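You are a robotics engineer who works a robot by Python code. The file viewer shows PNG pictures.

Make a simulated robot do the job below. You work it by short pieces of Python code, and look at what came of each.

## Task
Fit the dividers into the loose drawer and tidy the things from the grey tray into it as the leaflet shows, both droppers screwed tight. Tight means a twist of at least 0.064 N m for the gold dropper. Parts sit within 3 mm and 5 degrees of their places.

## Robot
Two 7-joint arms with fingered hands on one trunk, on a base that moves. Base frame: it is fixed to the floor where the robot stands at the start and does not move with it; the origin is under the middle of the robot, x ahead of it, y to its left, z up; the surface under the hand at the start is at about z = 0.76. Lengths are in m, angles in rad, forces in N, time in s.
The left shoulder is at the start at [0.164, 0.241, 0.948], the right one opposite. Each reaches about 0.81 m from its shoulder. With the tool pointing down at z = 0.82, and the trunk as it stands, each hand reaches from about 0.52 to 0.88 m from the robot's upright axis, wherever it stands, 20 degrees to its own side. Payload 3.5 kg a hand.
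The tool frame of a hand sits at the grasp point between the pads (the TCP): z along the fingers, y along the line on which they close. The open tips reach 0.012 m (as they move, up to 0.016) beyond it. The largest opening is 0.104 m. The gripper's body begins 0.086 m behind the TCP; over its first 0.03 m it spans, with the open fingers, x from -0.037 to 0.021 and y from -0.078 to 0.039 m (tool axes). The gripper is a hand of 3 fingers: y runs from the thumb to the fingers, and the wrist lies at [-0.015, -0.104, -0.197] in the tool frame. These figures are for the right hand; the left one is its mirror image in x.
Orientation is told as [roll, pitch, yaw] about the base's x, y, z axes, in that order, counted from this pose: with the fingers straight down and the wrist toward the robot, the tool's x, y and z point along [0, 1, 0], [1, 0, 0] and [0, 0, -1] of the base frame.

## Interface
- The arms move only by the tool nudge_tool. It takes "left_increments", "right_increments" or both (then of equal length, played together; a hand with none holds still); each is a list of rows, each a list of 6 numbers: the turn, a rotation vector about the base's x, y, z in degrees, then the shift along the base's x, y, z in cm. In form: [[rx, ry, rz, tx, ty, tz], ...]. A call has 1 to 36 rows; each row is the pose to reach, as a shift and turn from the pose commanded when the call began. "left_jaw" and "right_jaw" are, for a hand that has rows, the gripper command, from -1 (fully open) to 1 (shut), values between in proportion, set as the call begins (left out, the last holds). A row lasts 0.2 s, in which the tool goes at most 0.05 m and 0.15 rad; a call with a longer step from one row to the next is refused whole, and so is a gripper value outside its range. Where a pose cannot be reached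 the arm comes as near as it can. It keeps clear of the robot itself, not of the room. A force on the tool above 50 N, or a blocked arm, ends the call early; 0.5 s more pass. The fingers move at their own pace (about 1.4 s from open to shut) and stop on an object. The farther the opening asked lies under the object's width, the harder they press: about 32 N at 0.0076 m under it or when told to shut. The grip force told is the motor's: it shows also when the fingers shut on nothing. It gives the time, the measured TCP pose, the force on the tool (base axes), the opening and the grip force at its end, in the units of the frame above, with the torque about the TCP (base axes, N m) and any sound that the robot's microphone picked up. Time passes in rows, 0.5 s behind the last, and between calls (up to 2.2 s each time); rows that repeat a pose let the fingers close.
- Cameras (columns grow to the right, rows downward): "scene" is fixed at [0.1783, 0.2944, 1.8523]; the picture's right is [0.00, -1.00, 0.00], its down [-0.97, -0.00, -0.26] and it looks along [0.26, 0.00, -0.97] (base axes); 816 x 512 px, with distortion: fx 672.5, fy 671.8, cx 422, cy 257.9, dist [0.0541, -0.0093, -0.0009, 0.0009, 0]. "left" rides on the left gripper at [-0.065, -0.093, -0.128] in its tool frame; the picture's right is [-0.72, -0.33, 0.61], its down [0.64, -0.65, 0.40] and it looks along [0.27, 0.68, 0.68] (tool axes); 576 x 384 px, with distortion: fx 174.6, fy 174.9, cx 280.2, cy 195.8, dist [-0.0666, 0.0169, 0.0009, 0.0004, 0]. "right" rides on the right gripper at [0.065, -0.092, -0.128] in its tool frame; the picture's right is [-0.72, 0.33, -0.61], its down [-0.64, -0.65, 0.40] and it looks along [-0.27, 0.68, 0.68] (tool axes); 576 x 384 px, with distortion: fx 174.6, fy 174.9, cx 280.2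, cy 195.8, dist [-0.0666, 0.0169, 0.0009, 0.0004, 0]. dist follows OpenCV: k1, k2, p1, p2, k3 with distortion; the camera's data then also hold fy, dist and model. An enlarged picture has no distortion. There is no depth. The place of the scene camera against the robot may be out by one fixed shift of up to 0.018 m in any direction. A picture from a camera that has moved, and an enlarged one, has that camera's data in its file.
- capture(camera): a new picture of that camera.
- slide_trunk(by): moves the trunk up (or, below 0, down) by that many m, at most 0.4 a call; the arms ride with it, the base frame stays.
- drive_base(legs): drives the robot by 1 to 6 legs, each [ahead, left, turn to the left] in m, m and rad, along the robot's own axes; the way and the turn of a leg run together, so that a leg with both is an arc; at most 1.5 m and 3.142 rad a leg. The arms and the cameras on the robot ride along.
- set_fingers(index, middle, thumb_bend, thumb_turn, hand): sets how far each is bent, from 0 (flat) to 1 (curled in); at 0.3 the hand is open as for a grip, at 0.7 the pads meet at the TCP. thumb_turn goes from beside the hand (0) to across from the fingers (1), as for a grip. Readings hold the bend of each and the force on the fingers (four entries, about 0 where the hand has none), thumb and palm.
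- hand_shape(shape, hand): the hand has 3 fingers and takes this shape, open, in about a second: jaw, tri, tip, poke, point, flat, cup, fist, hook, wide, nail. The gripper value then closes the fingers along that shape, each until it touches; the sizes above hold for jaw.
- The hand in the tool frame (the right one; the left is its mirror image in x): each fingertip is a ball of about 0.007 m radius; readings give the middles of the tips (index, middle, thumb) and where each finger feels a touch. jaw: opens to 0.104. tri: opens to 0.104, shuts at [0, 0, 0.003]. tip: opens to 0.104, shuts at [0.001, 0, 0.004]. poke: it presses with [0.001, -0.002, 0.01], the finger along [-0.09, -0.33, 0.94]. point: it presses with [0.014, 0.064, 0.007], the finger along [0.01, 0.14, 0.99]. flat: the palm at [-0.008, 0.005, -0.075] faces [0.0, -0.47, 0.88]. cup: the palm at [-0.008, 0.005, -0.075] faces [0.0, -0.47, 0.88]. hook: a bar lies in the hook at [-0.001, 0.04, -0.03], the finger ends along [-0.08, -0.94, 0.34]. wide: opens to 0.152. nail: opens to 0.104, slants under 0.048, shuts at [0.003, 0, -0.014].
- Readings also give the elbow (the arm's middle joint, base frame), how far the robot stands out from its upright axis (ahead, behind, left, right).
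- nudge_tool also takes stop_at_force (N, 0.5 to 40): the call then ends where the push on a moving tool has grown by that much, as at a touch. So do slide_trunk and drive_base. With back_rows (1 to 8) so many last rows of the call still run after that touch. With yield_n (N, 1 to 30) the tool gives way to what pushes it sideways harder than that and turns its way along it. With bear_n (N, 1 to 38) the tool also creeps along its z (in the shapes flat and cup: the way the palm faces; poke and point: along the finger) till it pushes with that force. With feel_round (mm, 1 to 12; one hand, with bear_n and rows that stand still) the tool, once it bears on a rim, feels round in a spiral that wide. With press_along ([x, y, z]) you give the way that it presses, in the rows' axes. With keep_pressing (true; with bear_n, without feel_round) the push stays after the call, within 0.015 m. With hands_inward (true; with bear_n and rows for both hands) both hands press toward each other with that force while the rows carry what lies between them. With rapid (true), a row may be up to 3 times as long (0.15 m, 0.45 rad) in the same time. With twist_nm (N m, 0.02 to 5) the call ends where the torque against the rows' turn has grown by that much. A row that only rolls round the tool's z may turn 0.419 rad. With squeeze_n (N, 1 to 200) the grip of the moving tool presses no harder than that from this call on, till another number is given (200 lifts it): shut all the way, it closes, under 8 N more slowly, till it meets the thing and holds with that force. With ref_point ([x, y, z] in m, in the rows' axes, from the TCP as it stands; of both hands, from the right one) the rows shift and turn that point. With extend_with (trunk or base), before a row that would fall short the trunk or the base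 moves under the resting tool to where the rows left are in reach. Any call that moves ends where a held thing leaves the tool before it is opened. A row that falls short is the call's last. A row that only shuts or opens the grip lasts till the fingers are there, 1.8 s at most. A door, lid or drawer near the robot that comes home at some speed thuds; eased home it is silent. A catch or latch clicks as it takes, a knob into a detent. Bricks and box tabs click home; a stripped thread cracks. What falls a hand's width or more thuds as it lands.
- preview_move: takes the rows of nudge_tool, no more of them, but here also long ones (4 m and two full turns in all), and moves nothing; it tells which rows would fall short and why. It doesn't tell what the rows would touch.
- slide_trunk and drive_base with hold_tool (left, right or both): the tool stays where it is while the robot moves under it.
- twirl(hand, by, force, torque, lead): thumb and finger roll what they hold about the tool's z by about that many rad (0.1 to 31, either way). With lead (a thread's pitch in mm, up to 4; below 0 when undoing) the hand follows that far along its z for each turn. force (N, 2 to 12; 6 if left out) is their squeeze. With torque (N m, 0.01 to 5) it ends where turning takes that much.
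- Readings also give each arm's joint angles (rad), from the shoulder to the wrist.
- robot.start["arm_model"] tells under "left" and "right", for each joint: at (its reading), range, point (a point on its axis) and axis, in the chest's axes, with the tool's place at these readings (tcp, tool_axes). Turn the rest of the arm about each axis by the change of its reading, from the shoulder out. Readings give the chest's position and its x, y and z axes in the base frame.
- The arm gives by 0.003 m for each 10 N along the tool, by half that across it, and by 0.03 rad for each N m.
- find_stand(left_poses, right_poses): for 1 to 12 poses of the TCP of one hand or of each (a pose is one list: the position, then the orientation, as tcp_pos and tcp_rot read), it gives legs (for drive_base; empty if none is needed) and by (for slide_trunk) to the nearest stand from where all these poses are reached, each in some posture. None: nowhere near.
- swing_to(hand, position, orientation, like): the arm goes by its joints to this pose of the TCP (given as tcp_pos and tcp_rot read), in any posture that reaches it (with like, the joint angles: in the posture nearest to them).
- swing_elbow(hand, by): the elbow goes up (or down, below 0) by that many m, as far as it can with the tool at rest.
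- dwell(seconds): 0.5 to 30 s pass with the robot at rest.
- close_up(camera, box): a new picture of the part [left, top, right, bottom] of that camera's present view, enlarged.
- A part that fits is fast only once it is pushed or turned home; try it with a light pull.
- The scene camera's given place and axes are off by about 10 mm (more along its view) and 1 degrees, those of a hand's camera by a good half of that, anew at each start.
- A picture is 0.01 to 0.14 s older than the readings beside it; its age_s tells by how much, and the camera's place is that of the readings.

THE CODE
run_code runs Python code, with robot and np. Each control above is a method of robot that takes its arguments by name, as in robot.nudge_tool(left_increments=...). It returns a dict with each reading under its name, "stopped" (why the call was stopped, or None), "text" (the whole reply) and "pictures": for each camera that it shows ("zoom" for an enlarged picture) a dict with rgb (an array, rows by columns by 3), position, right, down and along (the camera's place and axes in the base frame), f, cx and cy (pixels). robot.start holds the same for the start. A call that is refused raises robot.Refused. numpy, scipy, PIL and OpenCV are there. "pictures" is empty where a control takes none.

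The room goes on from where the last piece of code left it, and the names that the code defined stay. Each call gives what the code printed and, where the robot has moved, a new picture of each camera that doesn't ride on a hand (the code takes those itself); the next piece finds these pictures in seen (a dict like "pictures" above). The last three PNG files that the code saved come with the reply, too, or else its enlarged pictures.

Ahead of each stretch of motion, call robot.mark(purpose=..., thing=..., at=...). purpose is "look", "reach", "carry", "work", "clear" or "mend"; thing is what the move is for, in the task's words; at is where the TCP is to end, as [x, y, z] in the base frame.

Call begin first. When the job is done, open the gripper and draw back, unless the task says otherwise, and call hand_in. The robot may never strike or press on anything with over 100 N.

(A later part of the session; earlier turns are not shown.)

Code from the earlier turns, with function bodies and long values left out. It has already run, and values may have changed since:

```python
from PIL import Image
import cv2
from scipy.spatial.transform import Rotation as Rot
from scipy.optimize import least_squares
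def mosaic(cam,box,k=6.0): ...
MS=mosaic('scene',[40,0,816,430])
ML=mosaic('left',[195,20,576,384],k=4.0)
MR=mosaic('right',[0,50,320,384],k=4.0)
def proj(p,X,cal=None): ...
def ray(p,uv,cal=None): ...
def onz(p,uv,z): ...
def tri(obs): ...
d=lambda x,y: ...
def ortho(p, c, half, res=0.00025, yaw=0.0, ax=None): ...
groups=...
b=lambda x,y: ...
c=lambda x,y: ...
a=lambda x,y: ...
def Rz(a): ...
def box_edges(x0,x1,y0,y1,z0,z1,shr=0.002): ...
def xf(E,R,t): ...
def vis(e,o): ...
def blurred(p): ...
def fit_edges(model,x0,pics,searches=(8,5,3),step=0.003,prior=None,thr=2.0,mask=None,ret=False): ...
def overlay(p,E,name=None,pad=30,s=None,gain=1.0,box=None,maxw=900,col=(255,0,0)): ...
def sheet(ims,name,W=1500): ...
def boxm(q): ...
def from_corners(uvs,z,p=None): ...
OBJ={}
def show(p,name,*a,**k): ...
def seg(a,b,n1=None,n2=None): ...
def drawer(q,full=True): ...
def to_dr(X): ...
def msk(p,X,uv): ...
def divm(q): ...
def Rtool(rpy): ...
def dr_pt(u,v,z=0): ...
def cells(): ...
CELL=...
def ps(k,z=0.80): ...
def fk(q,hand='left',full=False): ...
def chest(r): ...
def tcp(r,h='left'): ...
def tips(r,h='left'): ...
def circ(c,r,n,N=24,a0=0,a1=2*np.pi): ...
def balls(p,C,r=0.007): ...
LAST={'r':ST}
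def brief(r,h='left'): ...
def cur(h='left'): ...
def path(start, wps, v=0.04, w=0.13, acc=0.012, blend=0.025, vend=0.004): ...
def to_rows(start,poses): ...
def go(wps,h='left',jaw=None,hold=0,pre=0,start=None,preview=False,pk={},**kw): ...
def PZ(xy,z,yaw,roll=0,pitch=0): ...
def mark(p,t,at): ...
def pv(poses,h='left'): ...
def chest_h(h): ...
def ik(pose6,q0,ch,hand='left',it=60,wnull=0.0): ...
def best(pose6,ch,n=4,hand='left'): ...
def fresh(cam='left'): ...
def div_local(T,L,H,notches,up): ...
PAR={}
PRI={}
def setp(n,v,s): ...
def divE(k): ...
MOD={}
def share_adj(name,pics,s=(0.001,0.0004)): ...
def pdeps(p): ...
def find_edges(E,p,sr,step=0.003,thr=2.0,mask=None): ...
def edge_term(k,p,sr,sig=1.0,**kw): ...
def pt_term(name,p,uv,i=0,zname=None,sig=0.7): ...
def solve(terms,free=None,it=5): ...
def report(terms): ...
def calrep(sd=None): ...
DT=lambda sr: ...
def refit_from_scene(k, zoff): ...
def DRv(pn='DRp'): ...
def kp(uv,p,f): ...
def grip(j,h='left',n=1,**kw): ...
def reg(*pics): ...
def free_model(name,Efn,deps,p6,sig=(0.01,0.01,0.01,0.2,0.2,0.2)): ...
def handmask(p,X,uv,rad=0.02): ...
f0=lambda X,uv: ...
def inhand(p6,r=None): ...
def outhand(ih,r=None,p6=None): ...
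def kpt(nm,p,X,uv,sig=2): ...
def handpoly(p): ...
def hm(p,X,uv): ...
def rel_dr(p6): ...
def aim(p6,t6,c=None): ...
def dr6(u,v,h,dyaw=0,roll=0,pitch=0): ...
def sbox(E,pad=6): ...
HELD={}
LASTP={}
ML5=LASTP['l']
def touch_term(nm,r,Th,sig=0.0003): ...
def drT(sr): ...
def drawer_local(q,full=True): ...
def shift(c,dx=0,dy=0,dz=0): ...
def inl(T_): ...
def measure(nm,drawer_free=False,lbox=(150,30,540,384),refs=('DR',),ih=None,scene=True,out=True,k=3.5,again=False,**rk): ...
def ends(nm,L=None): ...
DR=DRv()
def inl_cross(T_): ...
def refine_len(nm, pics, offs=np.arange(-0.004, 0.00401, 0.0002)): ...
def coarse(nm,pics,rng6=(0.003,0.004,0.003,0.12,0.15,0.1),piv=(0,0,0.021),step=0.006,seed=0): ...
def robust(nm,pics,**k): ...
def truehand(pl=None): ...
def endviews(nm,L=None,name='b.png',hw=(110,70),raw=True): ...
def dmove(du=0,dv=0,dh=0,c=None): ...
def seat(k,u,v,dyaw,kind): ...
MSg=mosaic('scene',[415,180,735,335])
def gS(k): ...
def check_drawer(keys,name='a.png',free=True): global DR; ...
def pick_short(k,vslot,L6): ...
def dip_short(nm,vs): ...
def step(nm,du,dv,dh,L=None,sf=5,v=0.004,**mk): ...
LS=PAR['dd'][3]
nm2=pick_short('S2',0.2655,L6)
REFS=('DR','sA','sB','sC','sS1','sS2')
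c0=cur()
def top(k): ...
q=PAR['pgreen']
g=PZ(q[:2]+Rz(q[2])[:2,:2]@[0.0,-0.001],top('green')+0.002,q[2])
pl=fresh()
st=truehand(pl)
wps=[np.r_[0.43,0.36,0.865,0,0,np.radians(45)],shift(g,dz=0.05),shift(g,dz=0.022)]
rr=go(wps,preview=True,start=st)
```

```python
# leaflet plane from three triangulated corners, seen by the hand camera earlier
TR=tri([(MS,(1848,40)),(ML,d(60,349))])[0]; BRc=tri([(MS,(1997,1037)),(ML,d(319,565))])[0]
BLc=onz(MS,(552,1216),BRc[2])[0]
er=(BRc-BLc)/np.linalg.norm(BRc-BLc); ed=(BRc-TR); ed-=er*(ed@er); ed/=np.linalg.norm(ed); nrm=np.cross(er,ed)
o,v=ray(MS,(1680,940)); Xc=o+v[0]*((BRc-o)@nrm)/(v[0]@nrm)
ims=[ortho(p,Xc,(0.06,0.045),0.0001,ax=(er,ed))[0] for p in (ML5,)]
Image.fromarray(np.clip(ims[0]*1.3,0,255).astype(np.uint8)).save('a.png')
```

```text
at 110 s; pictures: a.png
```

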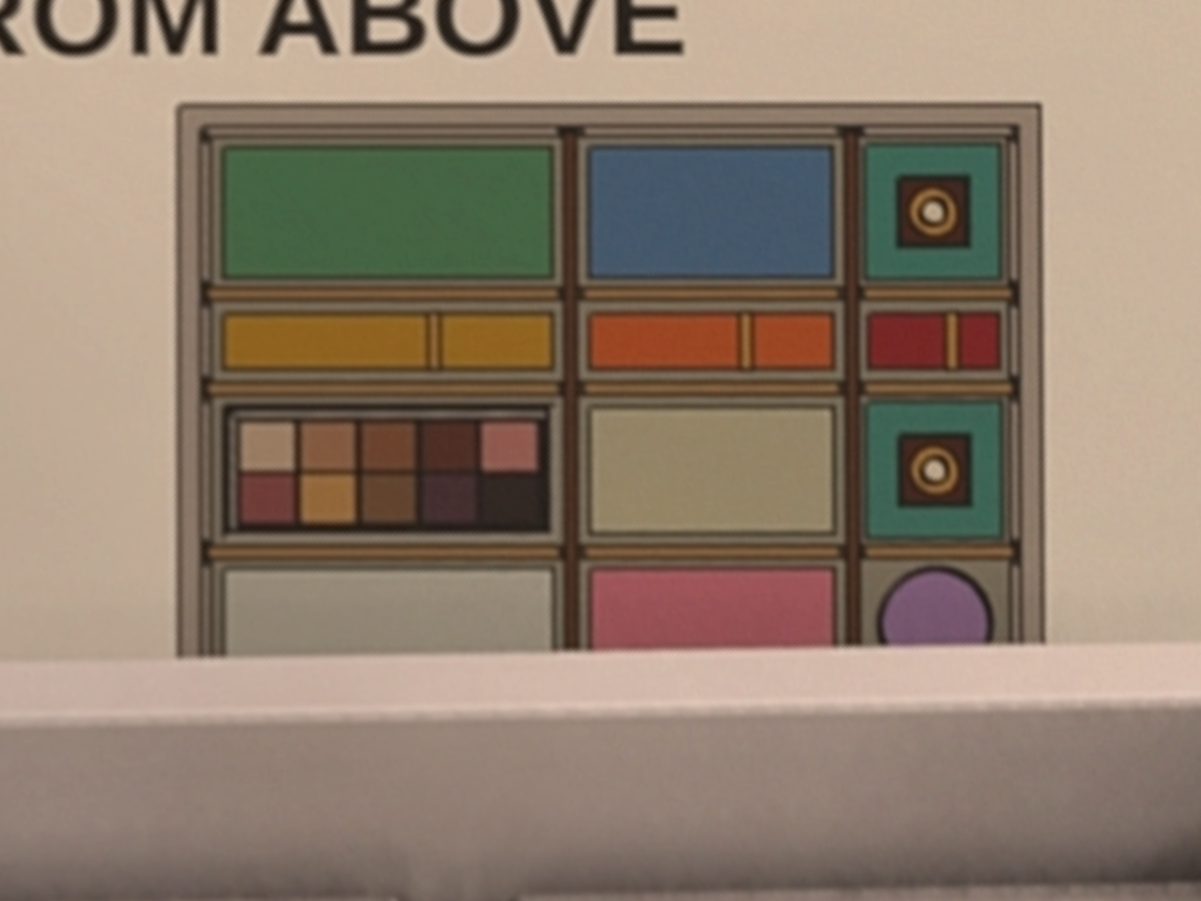

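```python
ROW=[0.0350,0.0880,0.1410,0.2036]; COL=[0.0762,0.2083,0.2991]
def cell6(k,h,dyaw=0,roll=0,pitch=0,du=0,dv=0): i,j=CELL[k]; return dr6(ROW[i]+du,COL[j]+dv,h,dyaw,roll,pitch)
def boxE(k): d_=PAR['d'+k]; return box_edges(-d_[0]/2,d_[0]/2,-d_[1]/2,d_[1]/2,0,d_[2])
def prepick(k,others=(),name=None):
    pl=reg(mosaic('left',[190,60,540,384],k=3.5))
    for sr in (6,4,3): T_=[edge_term(k_,pl,sr,mask=hm) for k_ in (k,)+tuple(others)]; solve(T_,free=[pl['adjn']])
    report(T_); th=truehand(pl); print('  true-read mm',((th-cur())*1000).round(1))
    if name: overlay(pl,MOD[k][1]()+balls(pl,tips(LAST['r'])),name,pad=120,maxw=800,gain=1.3)
    return th
def hold_model(k):
    q=PAR['p'+k]; nm=free_model(k,lambda:boxE(k),['d'+k],np.r_[q[:2],PAR['zt'][0],0,0,q[2]]); HELD[nm]=inhand(PAR[nm]); return nm
def touches(nm):
    r=LAST['r']; Ro=Rot.from_euler('xyz',PAR[nm][3:]).as_matrix(); th=truehand(); P_,T_=th[:3],Rtool(th[3:])
    print('  tips in thing',((np.array(r['left_fingertips'])@T_.T+P_-PAR[nm][:3])@Ro*1000).round(1).tolist(),'touch',((np.array(r['left_touch'])@T_.T+P_-PAR[nm][:3])@Ro*1000).round(1).tolist() if 'left_touch' in r else None)
    print('  tips in drawer',[rel_dr(np.r_[x,0,0,0])[:3].round(1).tolist() for x in np.array(r['left_fingertips'])@T_.T+P_])
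th=prepick('green',('blue','teal2','clear'),'b.png')
q=PAR['pgreen']; g=PZ(q[:2]+Rz(q[2])[:2,:2]@[0.0005,-0.001],top('green')-0.001,q[2])
r=go([g],start=th,pk=dict(v=0.012))
r=grip(0.6,n=2,squeeze_n=9)
nm=hold_model('green'); c0=cur(); h6=aim(PAR[nm],cell6('green',0.058))
mark('carry','green eye mask box',aim(PAR[nm],cell6('green',0.0)))
wps=[(shift(c0,dz=0.015),0.012),shift(c0,dx=0.005,dz=0.05),np.r_[0.43,0.36,0.878,c0[3:]],shift(h6,dy=-0.03,dz=0.015),h6]
rr=go(wps,preview=True,pk=dict(blend=0.03))
if 'every row' in rr['text'] and r['left_grasp_force']>5:
    r=go(wps,pk=dict(blend=0.03))
    measure(nm,refs=REFS,rng6=(0.003,0.003,0.003,0.08,0.08,0.06),piv=(0,0,0.03)); touches(nm)
```

```text
green@a44 n128 0.63; blue@a44 n85 0.56; teal2@a44 n129 1.13; clear@a44 n145 1.04
  true-read mm [-0.2  1.5  1.6  1.5  0.  -0.8]
3 rows t 110.6 stop None | pos [0.3821, 0.243, 0.8014] rot [-0.34  0.06  6.82] F [-0.4, 0.0, 0.1] M [0.0, 0.0, -0.01] w 0.067 gf 0.1 ff [0.0, 0.0, 0.0, 0.1, 0.1, 0.0]
    left joints allow a turn about the tool's z of: [1.047, -0.873]
    off target mm [-2.  -1.5 -1.3] deg [-0.34  0.06  0.16] q [0.454, 1.009, -1.056, 2.238, 0.124, -1.271, 1.358]
t 111.8 stop None | pos [0.3823, 0.2432, 0.8018] rot [-0.29  0.06  6.76] F [-0.2, 0.6, 0.3] M [-0.02, -0.05, -0.01] w 0.0488 gf 9.0 ff [4.8, 2.5, 0.0, 0.0, 7.4, 0.0]
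    left_mean force: [-0.14, 0.14, 0.04] / left_touch: [[-0.006, 0.0264, 0.004], [0.0109, 0.0256, 0.0034], [0.0001, -0.0272, 0.0038]] / right_mean force: [0.03, -0.02, -0.04] / left joints allow a turn about the tool's z of: [1.047, -0.873]
    tips [[-0.0059, 0.0306, 0.0035], [0.0111, 0.0318, 0.0035], [0.0002, -0.0333, 0.0033]]
16 rows: every row is in reach

16 rows t 115.5 stop None | pos [0.488, 0.6817, 0.8629] rot [-0.57  0.   10.14] F [-0.8, -0.2, -1.3] M [0.01, 0.0, 0.03] w 0.0483 gf 8.8 ff [5.4, 2.9, 0.0, 0.0, 8.6, 0.0]
    left_touch: [[-0.0059, 0.0259, 0.0046], [0.011, 0.0255, 0.0038], [-0.0004, -0.0276, 0.003]] / left joints allow a turn about the tool's z of: [0.175, 0.0]
    off target mm [ 1.9  1.3 -0.3] deg [-0.29 -0.06  0.02] q [0.817, 1.147, -0.679, 0.696, 1.653, -0.796, -0.562]
  coarse [np.float64(115.5), np.float64(115.4), np.float64(115.2)] of 226 shift [-3.2 -1.2 -0.3] [-0.1 -0.7 -0.2]
fgreen@a45 n109 0.48; DR@a45 n341 0.56; sA@a45 n278 0.26; sB@a45 n237 0.29; sC@a45 n45 0.42; sS1@a45 n100 0.67; sS2@a45 n48 1.62; fgreen@scene n146 0.54
  u,v,h,roll,pitch,yaw [35.96 76.97 58.05 -0.74 -1.01 -0.29] sd [0.07 0.1  0.19 1.94 1.75 0.94] adj [ 1.6 -0.6  1.2  0.7 -1.6  0.2]
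  tips in thing [[32.3, -8.1, 29.4], [33.6, 9.9, 29.6], [-31.2, -1.4, 32.8]] touch [[28.2, -7.7, 28.8], [27.7, 9.2, 29.7], [-25.3, -2.8, 31.4]]
  tips in drawer [[4.3, 84.8, 88.1], [2.9, 66.8, 88.1], [67.7, 77.8, 90.3]]
at 115 s; pictures: scene, b.png, a.png
```

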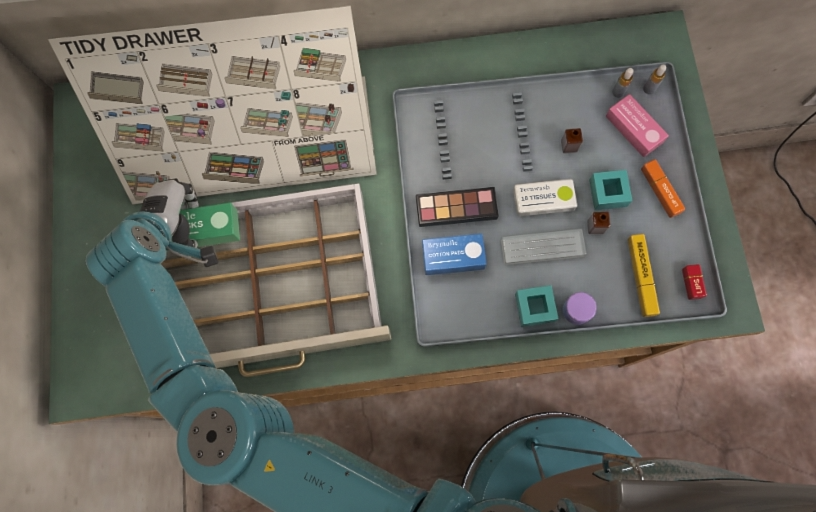

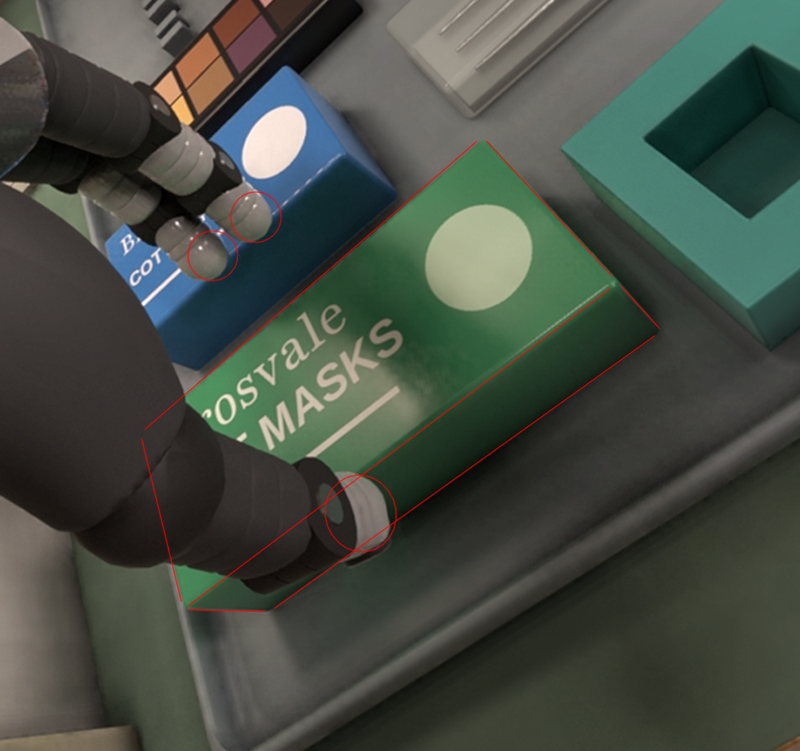

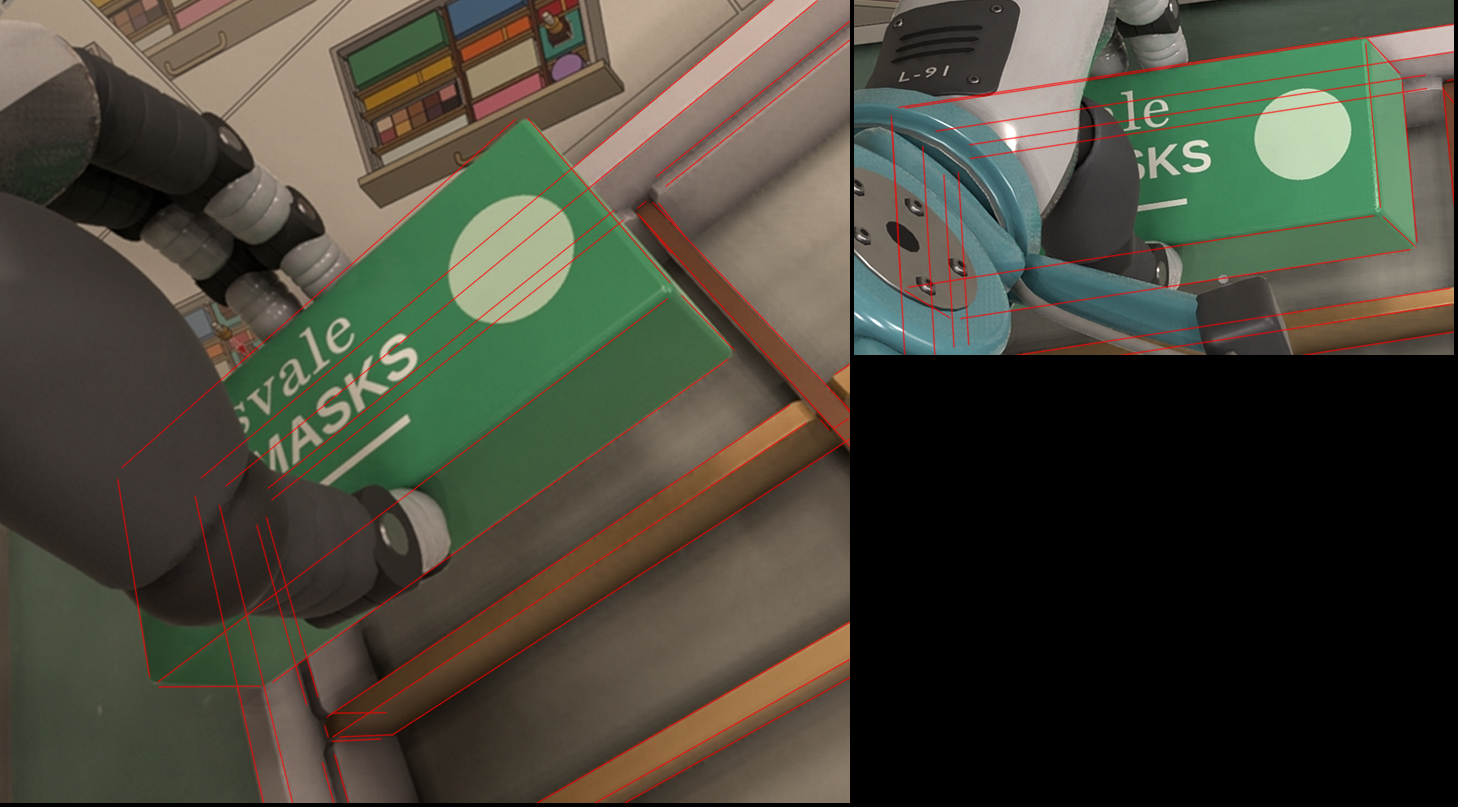

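```python
def lower(nm,k,h,sf=3,dyaw=0,roll=0,pitch=0,du=0,dv=0,v=0.008,**mk):
    th0=truehand(); c0=cur(); p6=PAR[nm].copy(); h0=rel_dr(p6)[2]/1000
    w1=aim(p6,cell6(k,max(h,h0-0.008),dyaw,roll,pitch,du,dv)); w2=aim(p6,cell6(k,h,dyaw,roll,pitch,du,dv))
    r=go([w1,w2] if h0-h>0.012 else [w2],pk=dict(v=v,w=0.04,blend=0.004,vend=0.002),stop_at_force=sf)
    mk.setdefault('rng6',(0.002,0.002,0.003,0.04,0.04,0.03)); mk.setdefault('piv',(0,0,PAR['d'+k][2]-0.004))
    measure(nm,refs=REFS,**mk); touches(nm)
    print('want',ROW[CELL[k][0]]*1000,COL[CELL[k][1]]*1000,'asked',((w2-c0)*1000).round(1),'real',((truehand()-th0)*1000).round(1)); return r
r=lower(nm,'green',0.0235)
```

```text
5 rows t 117.3 stop None | pos [0.489, 0.6829, 0.8295] rot [ 0.    1.03 10.49] F [-0.8, -0.1, -0.3] M [-0.01, -0.01, 0.01] w 0.0483 gf 8.9 ff [5.5, 2.9, 0.0, 0.0, 8.4, 0.0]
    left_touch: [[-0.0052, 0.0257, 0.0041], [0.0113, 0.0266, 0.0044], [0.0006, -0.0283, 0.0029]] / left joints allow a turn about the tool's z of: [0.0, 0.0]
    off target mm [-0.5  0.6  1.2] deg [-0.18  0.03  0.04] q [0.867, 1.035, -0.665, 0.506, 1.642, -0.78, -0.695]
  coarse [np.float64(118.8), np.float64(118.7), np.float64(118.6)] of 226 shift [ 0.1 -0.1 -0.5] [1.3 0.5 0.8]
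fgreen@a46 n131 0.40; DR@a46 n347 0.36; sA@a46 n260 0.59; sB@a46 n212 0.38; sC@a46 n15 0.68; sS1@a46 n102 0.43; sS2@a46 n84 0.35; fgreen@scene n147 0.61
  u,v,h,roll,pitch,yaw [35.43 75.27 23.86  0.9   1.32  0.61] sd [0.06 0.08 0.13 1.7  1.84 0.89] adj [-1.8  2.1 -0.   1.5 -0.6  0.8]
  tips in thing [[31.5, -8.0, 31.4], [33.0, 10.0, 31.3], [-31.9, -0.6, 33.1]] touch [[27.3, -6.9, 31.2], [28.2, 9.6, 30.6], [-26.7, -1.1, 31.9]]
  tips in drawer [[3.1, 83.4, 54.4], [1.8, 65.4, 54.5], [66.6, 76.7, 57.7]]
want 35.0 76.2 asked [  1.5   0.6 -34.6  13.1  17.5   5.4] real [  0.9   1.4 -33.2  11.2  15.9   4.7]
at 117 s; pictures: scene, a.png
```

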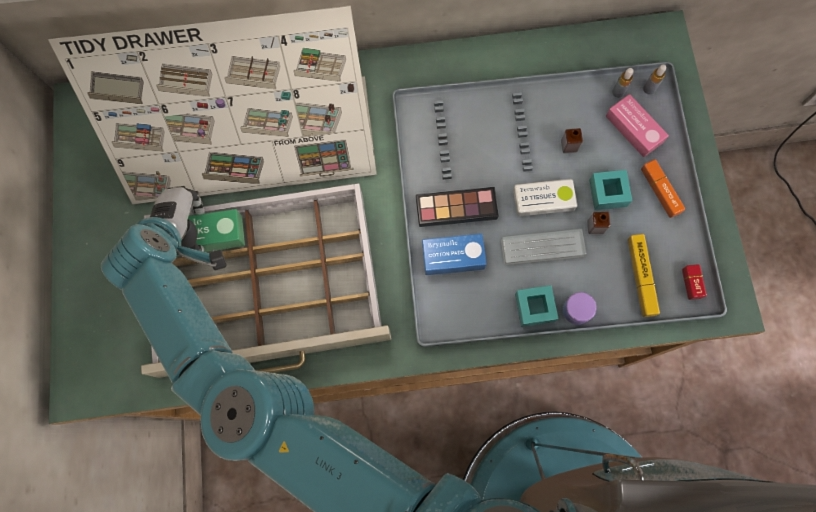

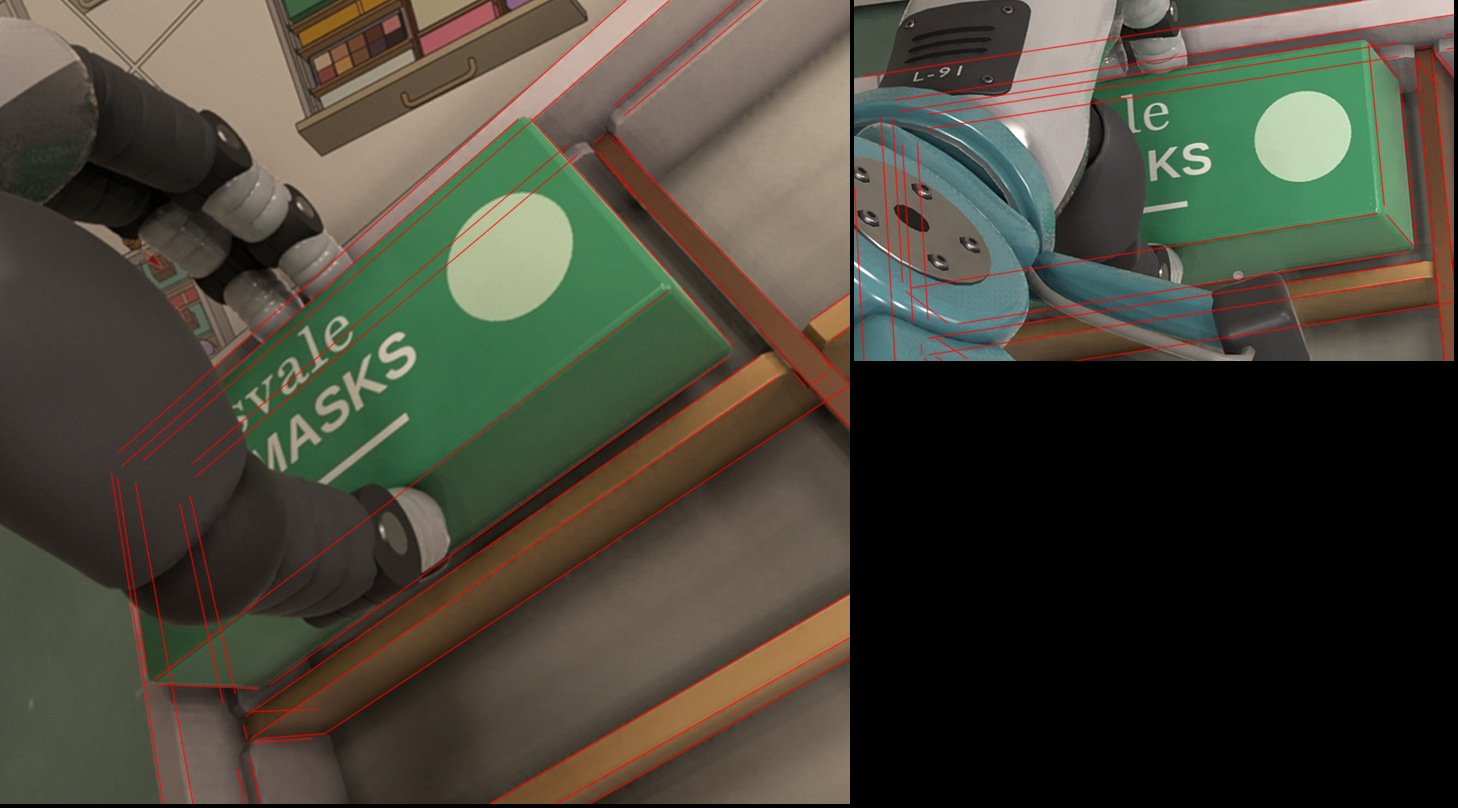

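```python
def jaw_for(w): return 1-w/0.052
def settle(k,nm,pics):
    setp('s'+k,[ROW[CELL[k][0]],COL[CELL[k][1]],0.0],[0.01,0.01,0.2])
    MOD['s'+k]=(['s'+k,'DRp','d'+k],lambda:xf(boxE(k),Rz(PAR['DRp'][2]+PAR['s'+k][2]),dr6(PAR['s'+k][0],PAR['s'+k][1],0)[:3]))
    return fit_seat(k,pics)
def topE(k):
    return [e for e in MOD['s'+k][1]() if min(e[0][2],e[1][2])>PAR['DRp'][3]+PAR['d'+k][2]-1e-4]
def fit_seat(k,pics,span=0.005):
    # only the top face's edges: the lower ones are hidden by the dividers
    MOD['t'+k]=(MOD['s'+k][0],lambda:topE(k)); res=[]; base=np.array([ROW[CELL[k][0]],COL[CELL[k][1]],0.0])
    for du in np.linspace(-span,span,5):
        for dv in np.linspace(-span,span,5):
            PAR['s'+k][:]=base+[du*0.8,dv*0.8,0]
            for sr in (7,4,2.5):
                T_=[edge_term('t'+k,p,sr,mask=hm,step=0.003) for p in pics]
                if any(T_): solve(T_,free=['s'+k],it=2)
            sc=0
            for p in pics:
                im=blurred(p)
                for e in topE(k):
                    X=e[0]+np.linspace(0,1,25)[:,None]*(e[1]-e[0]); uv=proj(p,X); dd=uv[-1]-uv[0]; dd/=np.linalg.norm(dd); nn=np.array([-dd[1],dd[0]])
                    ok=np.array([hm(p,x,u) for x,u in zip(X,uv)])
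                    a,b=[cv2.remap(im,(uv+s*nn)[None,:,0].astype(np.float32),(uv+s*nn)[None,:,1].astype(np.float32),cv2.INTER_LINEAR)[0] for s in (-1.5,1.5)]
                    g=np.linalg.norm(a-b,axis=1); sc+=(g/(g+12))[ok].sum()
            res.append((sc,PAR['s'+k].copy()))
    res.sort(key=lambda a:-a[0]); PAR['s'+k][:]=res[0][1]; e=PAR['s'+k]-base
    print('  %s off its place: du %.1f dv %.1f mm, %.1f deg'%(k,e[0]*1000,e[1]*1000,np.degrees(e[2]))); return e
def release(k,nm,w,n=2,name='a.png',lift=False):
    mark('clear',NAME[k],cur()); r=grip(jaw_for(w),n=n)
    pl=reg(mosaic('left',[150,30,540,384],k=3.5)); LASTP['l']=pl
    for sr in (5,3): solve([edge_term(k_,pl,sr,mask=hm,thr=1.5) for k_ in REFS],free=[pl['adjn']])
    E=xf(boxE(k),Rz(DR[2]),cell6(k,0)[:3]); ps_=mosaic('scene',sbox(E,10))
    settle(k,nm,[pl,ps_])
    sheet([overlay(pl,topE(k),pad=90,maxw=750,gain=1.3),overlay(ps_,topE(k),pad=50,maxw=700,gain=1.3)],name)
NAME={'green':'green eye mask box','masc':'mascara','pal':'eye shadow palette','clear':'clear case','blue':'blue cotton pad box','gloss':'lip gloss','tissue':'tissues','pink':'pink hand cream box','lips':'lipstick','jar':'purple jar','teal1':'teal holder','teal2':'teal holder','bot1':'bottle','bot2':'bottle'}
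release('green',nm,0.060)
```

```text
t 118.7 stop None | pos [0.4889, 0.6829, 0.8297] rot [ 0.11  1.03 10.49] F [0.4, 0.0, 0.3] M [0.0, 0.0, -0.01] w 0.0591 gf 0.1 ff [0.1, 0.0, 0.0, 0.0, 0.1, 0.0]
    left_mean force: [-0.13, 0.19, -0.23] / right_mean force: [-0.05, -0.15, -0.01] / left joints allow a turn about the tool's z of: [0.0, 0.0]
    tips [[-0.0059, 0.0365, 0.0047], [0.0111, 0.0367, 0.0041], [-0.0007, -0.0378, 0.0039]]
  green off its place: du 0.4 dv 2.6 mm, -1.0 deg
at 119 s; pictures: scene, a.png
```

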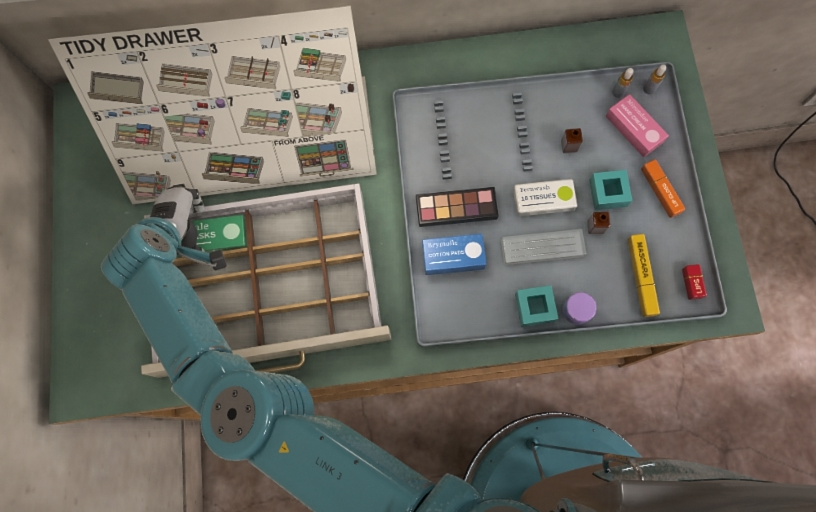

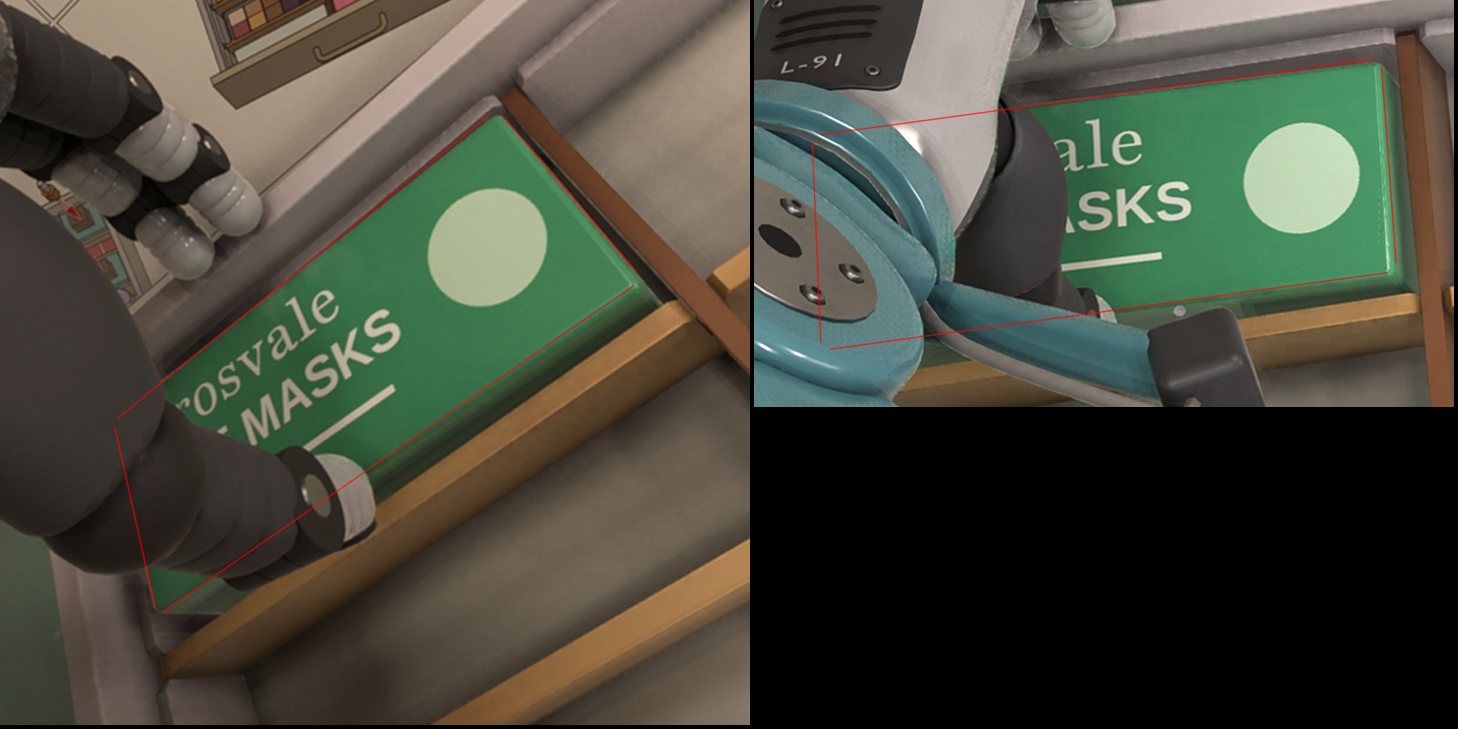

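```python
print({g_:round((PAR['z'+g_][0]-PAR['zt'][0])*1000,1) for g_ in groups},{g_:round(PAR['d'+g_][2]*1000,1) for g_ in groups})
TEX={}
def make_tex(k,p=None,res=0.00025):
    p=p or (MSg if k=='green' else MS); q=PAR['p'+k]; d_=PAR['d'+k]; z=PAR['zt'][0]+d_[2]
    im,_,_=ortho(p,[q[0],q[1],z],(d_[1]/2-0.0015,d_[0]/2-0.0015),res,yaw=q[2]); TEX[k]=im
for k in OBJ: make_tex(k)
def tex_fit(k,pics,init=None,free_h=False,blur=2.0):
    # pose (u,v,yaw[,h]) of a seated thing from its top print
    res=0.00025; t=cv2.GaussianBlur(TEX[k].astype(np.float32),(0,0),blur); ny,nx=t.shape[:2]
    gy,gx=np.mgrid[2:ny-2:3,2:nx-2:3]; tv=t[gy,gx].reshape(-1,3)
    loc=np.c_[-(gy.ravel()-(ny-1)/2)*res,-(gx.ravel()-(nx-1)/2)*res,np.zeros(gx.size)]
    x0=np.r_[PAR['s'+k] if init is None else init,0.0]; ims=[]
    def world(x): return loc@Rz(PAR['DRp'][2]+x[2]).T+dr6(x[0],x[1],PAR['d'+k][2]+x[3])[:3]
    for p in pics:
        uv=proj(p,world(x0)); sc=np.linalg.norm(uv[1]-uv[0])/3
        ok=np.array([hm(p,None,u) for u in uv])&(uv[:,0]>3)&(uv[:,1]>3)&(uv[:,0]<p['rgb'].shape[1]-4)&(uv[:,1]<p['rgb'].shape[0]-4)
        ims.append((p,cv2.GaussianBlur(p['rgb'].astype(np.float32),(0,0),max(0.6,blur*sc)),ok))
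    def samp(x,p,im,ok):
        uv=proj(p,world(x)[ok]); from scipy.ndimage import map_coordinates as mc
        return np.stack([mc(im[...,c],[uv[:,1],uv[:,0]],order=1) for c in range(3)],1)
    x=x0.copy()
    for it in range(4):
        AB=[]
        for p,im,ok in ims:
            s=samp(x,p,im,ok); T=tv[ok]; w=np.ones(len(s)); lo=loc[ok]/0.05
            for _ in range(8):
                pred=np.zeros_like(s)
                for c in range(3):
                    A=np.c_[T[:,c],np.ones(len(s)),lo[:,0]*T[:,c],lo[:,1]*T[:,c]]; co=np.linalg.lstsq(A*w[:,None],s[:,c]*w,rcond=None)[0]; pred[:,c]=A@co
                e=np.linalg.norm(s-pred,axis=1); w=1/np.sqrt(1+(e/12)**2)**2
            AB.append(pred)
        def f(y):
            xx=np.r_[y[:3],y[3] if free_h else 0]
            return np.concatenate([(samp(xx,p,im,ok)-pr).ravel() for (p,im,ok),pr in zip(ims,AB)]+[[y[3]*1e3]])
        x=least_squares(f,x,x_scale=[1e-3,1e-3,1e-2,1e-3],diff_step=None,loss='cauchy',f_scale=10,jac=lambda y:np.stack([(f(y+np.eye(4)[i]*s_)-f(y-np.eye(4)[i]*s_))/(2*s_) for i,s_ in enumerate((1e-4,1e-4,2e-3,1e-4))],1),max_nfev=12).x
    e=x[:3]-[ROW[CELL[k][0]],COL[CELL[k][1]],0]
    print('  %s by print (%s): du %.1f dv %.1f mm, %.1f deg, dh %.1f'%(k,'+'.join(p['cam'] for p in pics),e[0]*1000,e[1]*1000,np.degrees(e[2]),x[3]*1000)); return x
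pl=LASTP['l']; E=xf(boxE('green'),Rz(DR[2]),cell6('green',0)[:3]); ps_=mosaic('scene',sbox(E,10))
tex_fit('green',[ps_]);tex_fit('green',[pl]);tex_fit('green',[pl,ps_],free_h=True)
```

```text
{'tissue': np.float64(23.9), 'pink': np.float64(29.9), 'blue': np.float64(34.0), 'green': np.float64(36.2), 'pal': np.float64(18.3), 'masc': np.float64(23.1), 'gloss': np.float64(23.1), 'lips': np.float64(22.9)} {'tissue': np.float64(22.2), 'pink': np.float64(28.9), 'blue': np.float64(33.6), 'green': np.float64(35.6), 'pal': np.float64(17.7), 'masc': np.float64(21.7), 'gloss': np.float64(21.9), 'lips': np.float64(22.7)}
  green by print (scene): du 0.0 dv 1.9 mm, -1.8 deg, dh 0.0
  green by print (left): du -0.1 dv 1.8 mm, -1.9 deg, dh 0.0
  green by print (left+scene): du -0.0 dv 1.9 mm, -1.9 deg, dh 0.1
at 119 s; pictures: 1027_zoom.png
```

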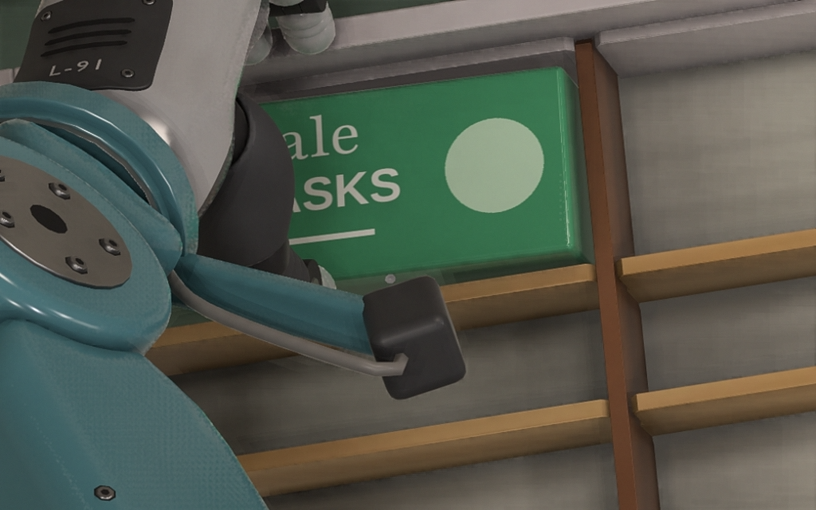

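```python
PAR['sgreen'][:]=[ROW[0],COL[0]+0.0019,np.radians(-1.9)]
HP={k:PAR['d'+k][2] for k in OBJ}; HP.update({g_:PAR['z'+g_][0]-PAR['zt'][0] for g_ in groups})
for k in ('tissue','pink','blue','green','masc','gloss','lips'):
    # the rounded edges made the edge fit low and narrow; the prints give the true top
    dh=HP[k]-PAR['d'+k][2]; PAR['d'+k][2]=HP[k]
    for sr in (3,2.5): solve([edge_term(k,p,sr) for p in ((MSg if k=='green' else MS),ML,MR)],free=['p'+k])
    make_tex(k); print(k,PAR['p'+k][:2],np.degrees(PAR['p'+k][2]).round(1),(PAR['d'+k]*1000).round(1))
def gpose(k,dz=-0.001,off=(0.0005,0.003),dyaw=0):
    q=PAR['p'+k]; return PZ(q[:2]+Rz(q[2]+dyaw)[:2,:2]@off,top(k)+dz,q[2]+dyaw)
g=gpose('masc'); c0=cur(); mark('reach',NAME['masc'],g)
wps=[(shift(c0,dz=0.012),0.015),shift(c0,dx=-0.01,dy=-0.03,dz=0.035),PZ([0.47,0.28],0.872,np.radians(-35)),np.r_[g[:2],0.86,g[3:]],shift(g,dz=0.022)]
rr=go(wps,preview=True,pk=dict(blend=0.035))
if 'every row' in rr['text']:
    r=go(wps,jaw=jaw_for(0.037),pk=dict(blend=0.035)); print(r['left_fingertips'])
    th=prepick('masc',('teal2','lips','gloss'),'b.png')
    MSd=check_drawer(['sA','sB','sC','sS1','sS2'],name=None); tex_fit('green',[MSd]); overlay(MSd,topE('green'),'a.png',pad=70,s=1.3)
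```

```text
tissue [0.5685 0.1169] 6.7 [49.2 97.5 23.9]
pink [ 0.7006 -0.0425] -51.5 [44.9 98.9 29.9]
blue [0.4657 0.2695] 6.7 [52.6 97.7 34. ]
green [0.3834 0.2455] 6.7 [ 52.8 134.1  36.2]
masc [ 0.4369 -0.0388] -83.3 [ 22.  133.4  23.1]
gloss [ 0.587  -0.0802] 115.8 [21.4 98.6 23.1]
lips [ 0.4263 -0.1186] 96.9 [21.4 52.2 22.9]
23 rows: every row is in reach

23 rows t 123.7 stop None | pos [0.44, -0.0426, 0.8109] rot [  0.34   0.11 -83.08] F [0.8, 0.5, 0.9] M [0.0, 0.01, 0.0] w 0.0378 gf 0.1 ff [0.0, 0.0, 0.1, 0.0, 0.0, 0.0]
    left joints allow a turn about the tool's z of: [1.222, -1.92]
    off target mm [ 0.1 -3.7 -1.2] deg [0.34 0.11 0.27] q [0.958, 0.274, -1.236, 1.482, 1.126, -0.991, -0.449]
[[-0.0062, 0.0256, 0.0038], [0.0114, 0.0254, 0.0042], [0.0003, -0.0276, 0.0036]]
masc@a48 n22 1.86; lips@a48 n74 0.47; gloss@a48 n57 0.85
  true-read mm [ 1.1 -1.8  1.2 -0.1 -1.6  0.9]
DR@scene n1106 0.41; sA@scene n338 0.31; sB@scene n337 0.26; sC@scene n329 0.25; sS1@scene n225 0.28; sS2@scene n239 0.39
drawer moved [-0.02 -0.    0.05 -0.  ] {'sA': [68.5, 166.4], 'sB': [107.4, 166.6], 'sC': [174.2, 166.6], 'sS1': [117.3, 150.8], 'sS2': [117.5, 265.5]}
  green by print (scene): du 0.1 dv 2.0 mm, -1.9 deg, dh 0.0
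at 124 s; pictures: scene, b.png, a.png
```

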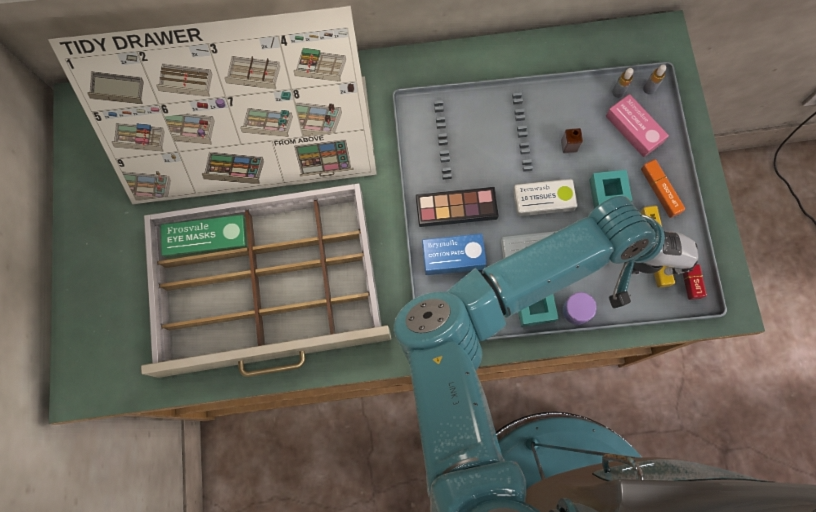

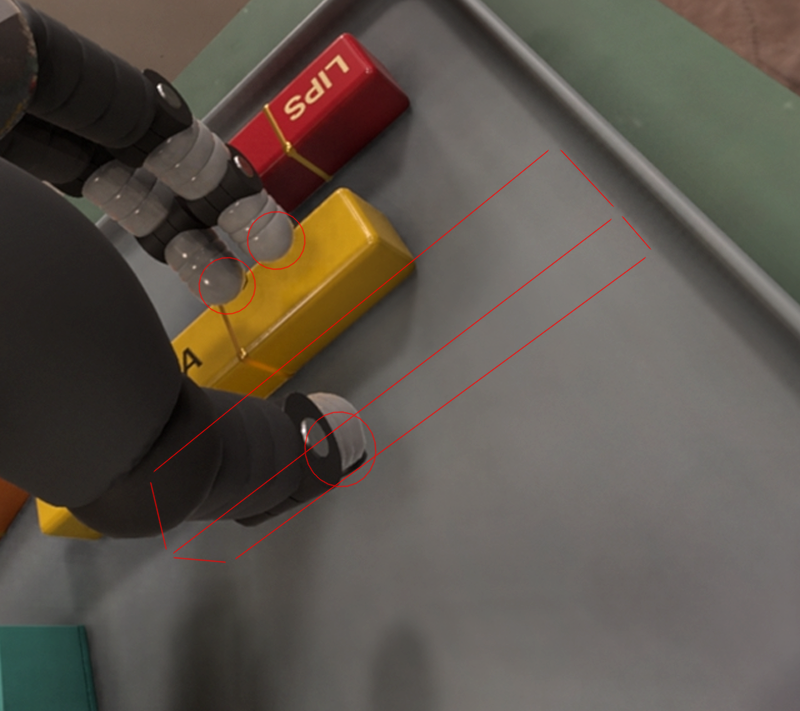

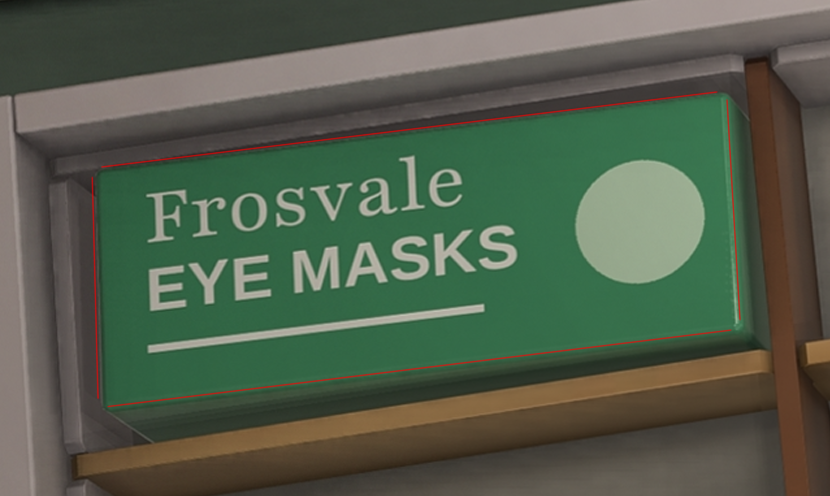

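```python
pl=reg(mosaic('left',[170,30,540,384],k=3.5)); ps_=mosaic('scene',[590,60,735,335])
show(pl,'a.png',s=0.8,grid=100,gain=1.2); show(ps_,'b.png',s=0.75,grid=100)
print(LAST['r']['text'])
```

```text
t: 123.7
left_tcp_pos: [0.44, -0.0426, 0.8109]
left_tcp_rot: [0.006, 0.002, -1.45]
left_wrist_force: [0.8, 0.5, 0.9]
left_moment: [0.0, 0.01, 0.0]
left_grip_width: 0.0378
left_grasp_force: 0.1
left_shape: jaw
left_bend: [0.56, 0.56, 0.55, 1.0]
left_finger forces: [0.0, 0.0, 0.1, 0.0, 0.0, 0.0]
left_fingertips: [[-0.0062, 0.0256, 0.0038], [0.0114, 0.0254, 0.0042], [0.0003, -0.0276, 0.0036]]
left_joint angles: [0.958, 0.274, -1.236, 1.482, 1.126, -0.991, -0.449]
left_elbow: [0.2881, 0.2967, 1.0237]
right_tcp_pos: [0.5577, -0.1067, 1.3293]
right_tcp_rot: [0.001, -0.001, -0.002]
right_wrist_force: [0.2, -0.2, -0.3]
right_moment: [0.01, -0.01, 0.0]
right_grip_width: 0.1038
right_grasp_force: 0.1
right_shape: jaw
right_bend: [0.3, 0.3, 0.3, 0.97]
right_finger forces: [0.0, 0.0, 0.0, 0.1, 0.1, 0.0]
right_fingertips: [[0.0068, 0.0577, 0.0028], [-0.0107, 0.0586, 0.0037], [0.0002, -0.0592, 0.0017]]
right_joint angles: [2.241, 0.318, -1.347, 1.182, -1.73, 1.716, -2.299]
right_elbow: [0.3096, -0.3089, 1.3753]
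left joints allow a turn about the tool's z of: [1.222, -1.92]
trunk travel left (down, up): [-0.312, 0.442]
robot x, y, heading: [-0.0012, -0.0005, -0.001]
stands out: [0.634, 0.24, 0.367, 0.381]
chest position: [0.0427, 0.0004, 1.2167]
chest axes: [[0.993, 0.0, -0.1183], [0.0, 1.0, 0.0], [0.1183, 0.0, 0.993]]
at 124 s; pictures: a.png, b.png
```

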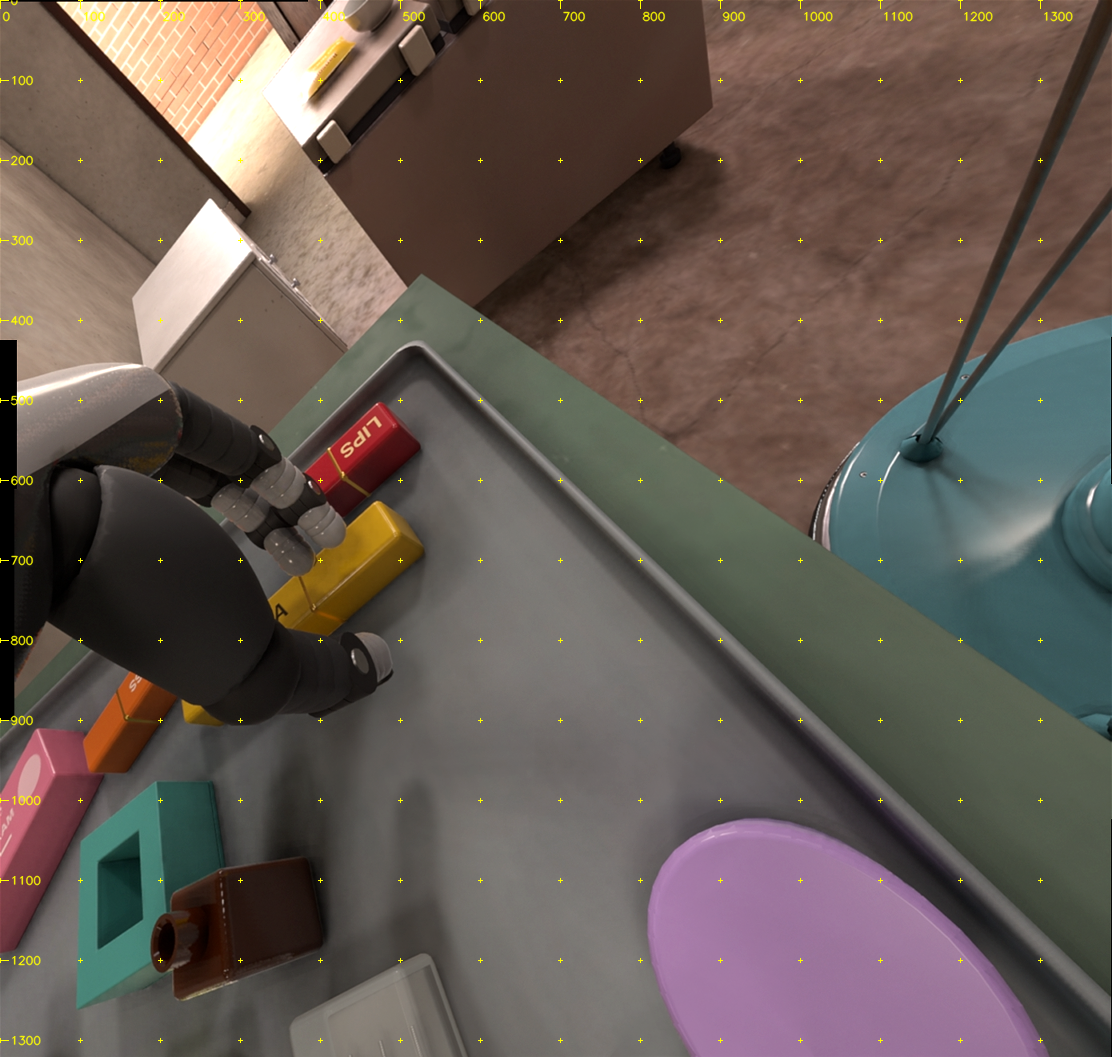

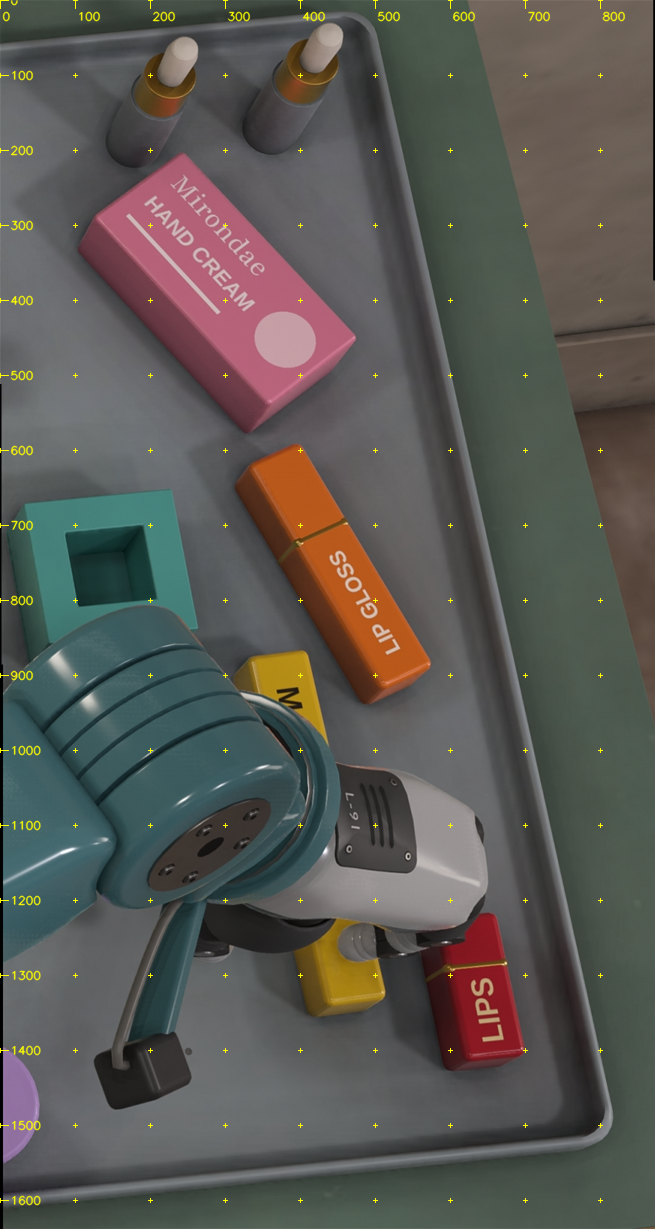

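```python
a_,b_=onz(ps_,[(409,869),(513,1326)],top('masc')); rt=(b_-a_)[:2]; yw=np.arctan2(rt[0],-rt[1]); old=PAR['pmasc'].copy()
PAR['pmasc'][:]=[*((a_+b_)[:2]/2+Rz(yw)[:2,:2]@[-0.011,0]),yw]; PRI['pmasc']=(PAR['pmasc'].copy(),PRI['pmasc'][1])
for sr in (6,4,3): solve([edge_term(k_,pl,sr,mask=hm) for k_ in ('lips','gloss','teal1','clear','pink')],free=[pl['adjn']])
for sr in (6,4,2.5): T_=[edge_term('masc',pl,sr,mask=hm),edge_term('masc',ps_,sr,mask=lambda p,X,uv:not 925<uv[1]<1290)]; solve(T_,free=['pmasc'])
report(T_); print(PAR['pmasc'],PAR['pmasc']-old)
sheet([overlay(pl,MOD['masc'][1](),pad=60,maxw=700),overlay(ps_,MOD['masc'][1](),pad=40,maxw=700)],'a.png')
for k in ('lips','gloss','pink'): report([edge_term(k,ps_,3)])
```

```text
masc@a49 n48 0.74; masc@scene n57 0.97
[ 0.4861 -0.0644 -1.4242] [ 0.0492 -0.0256  0.0304]
lips@scene n73 0.35
gloss@scene n126 0.75
pink@scene n156 0.27
at 124 s; pictures: a.png
```

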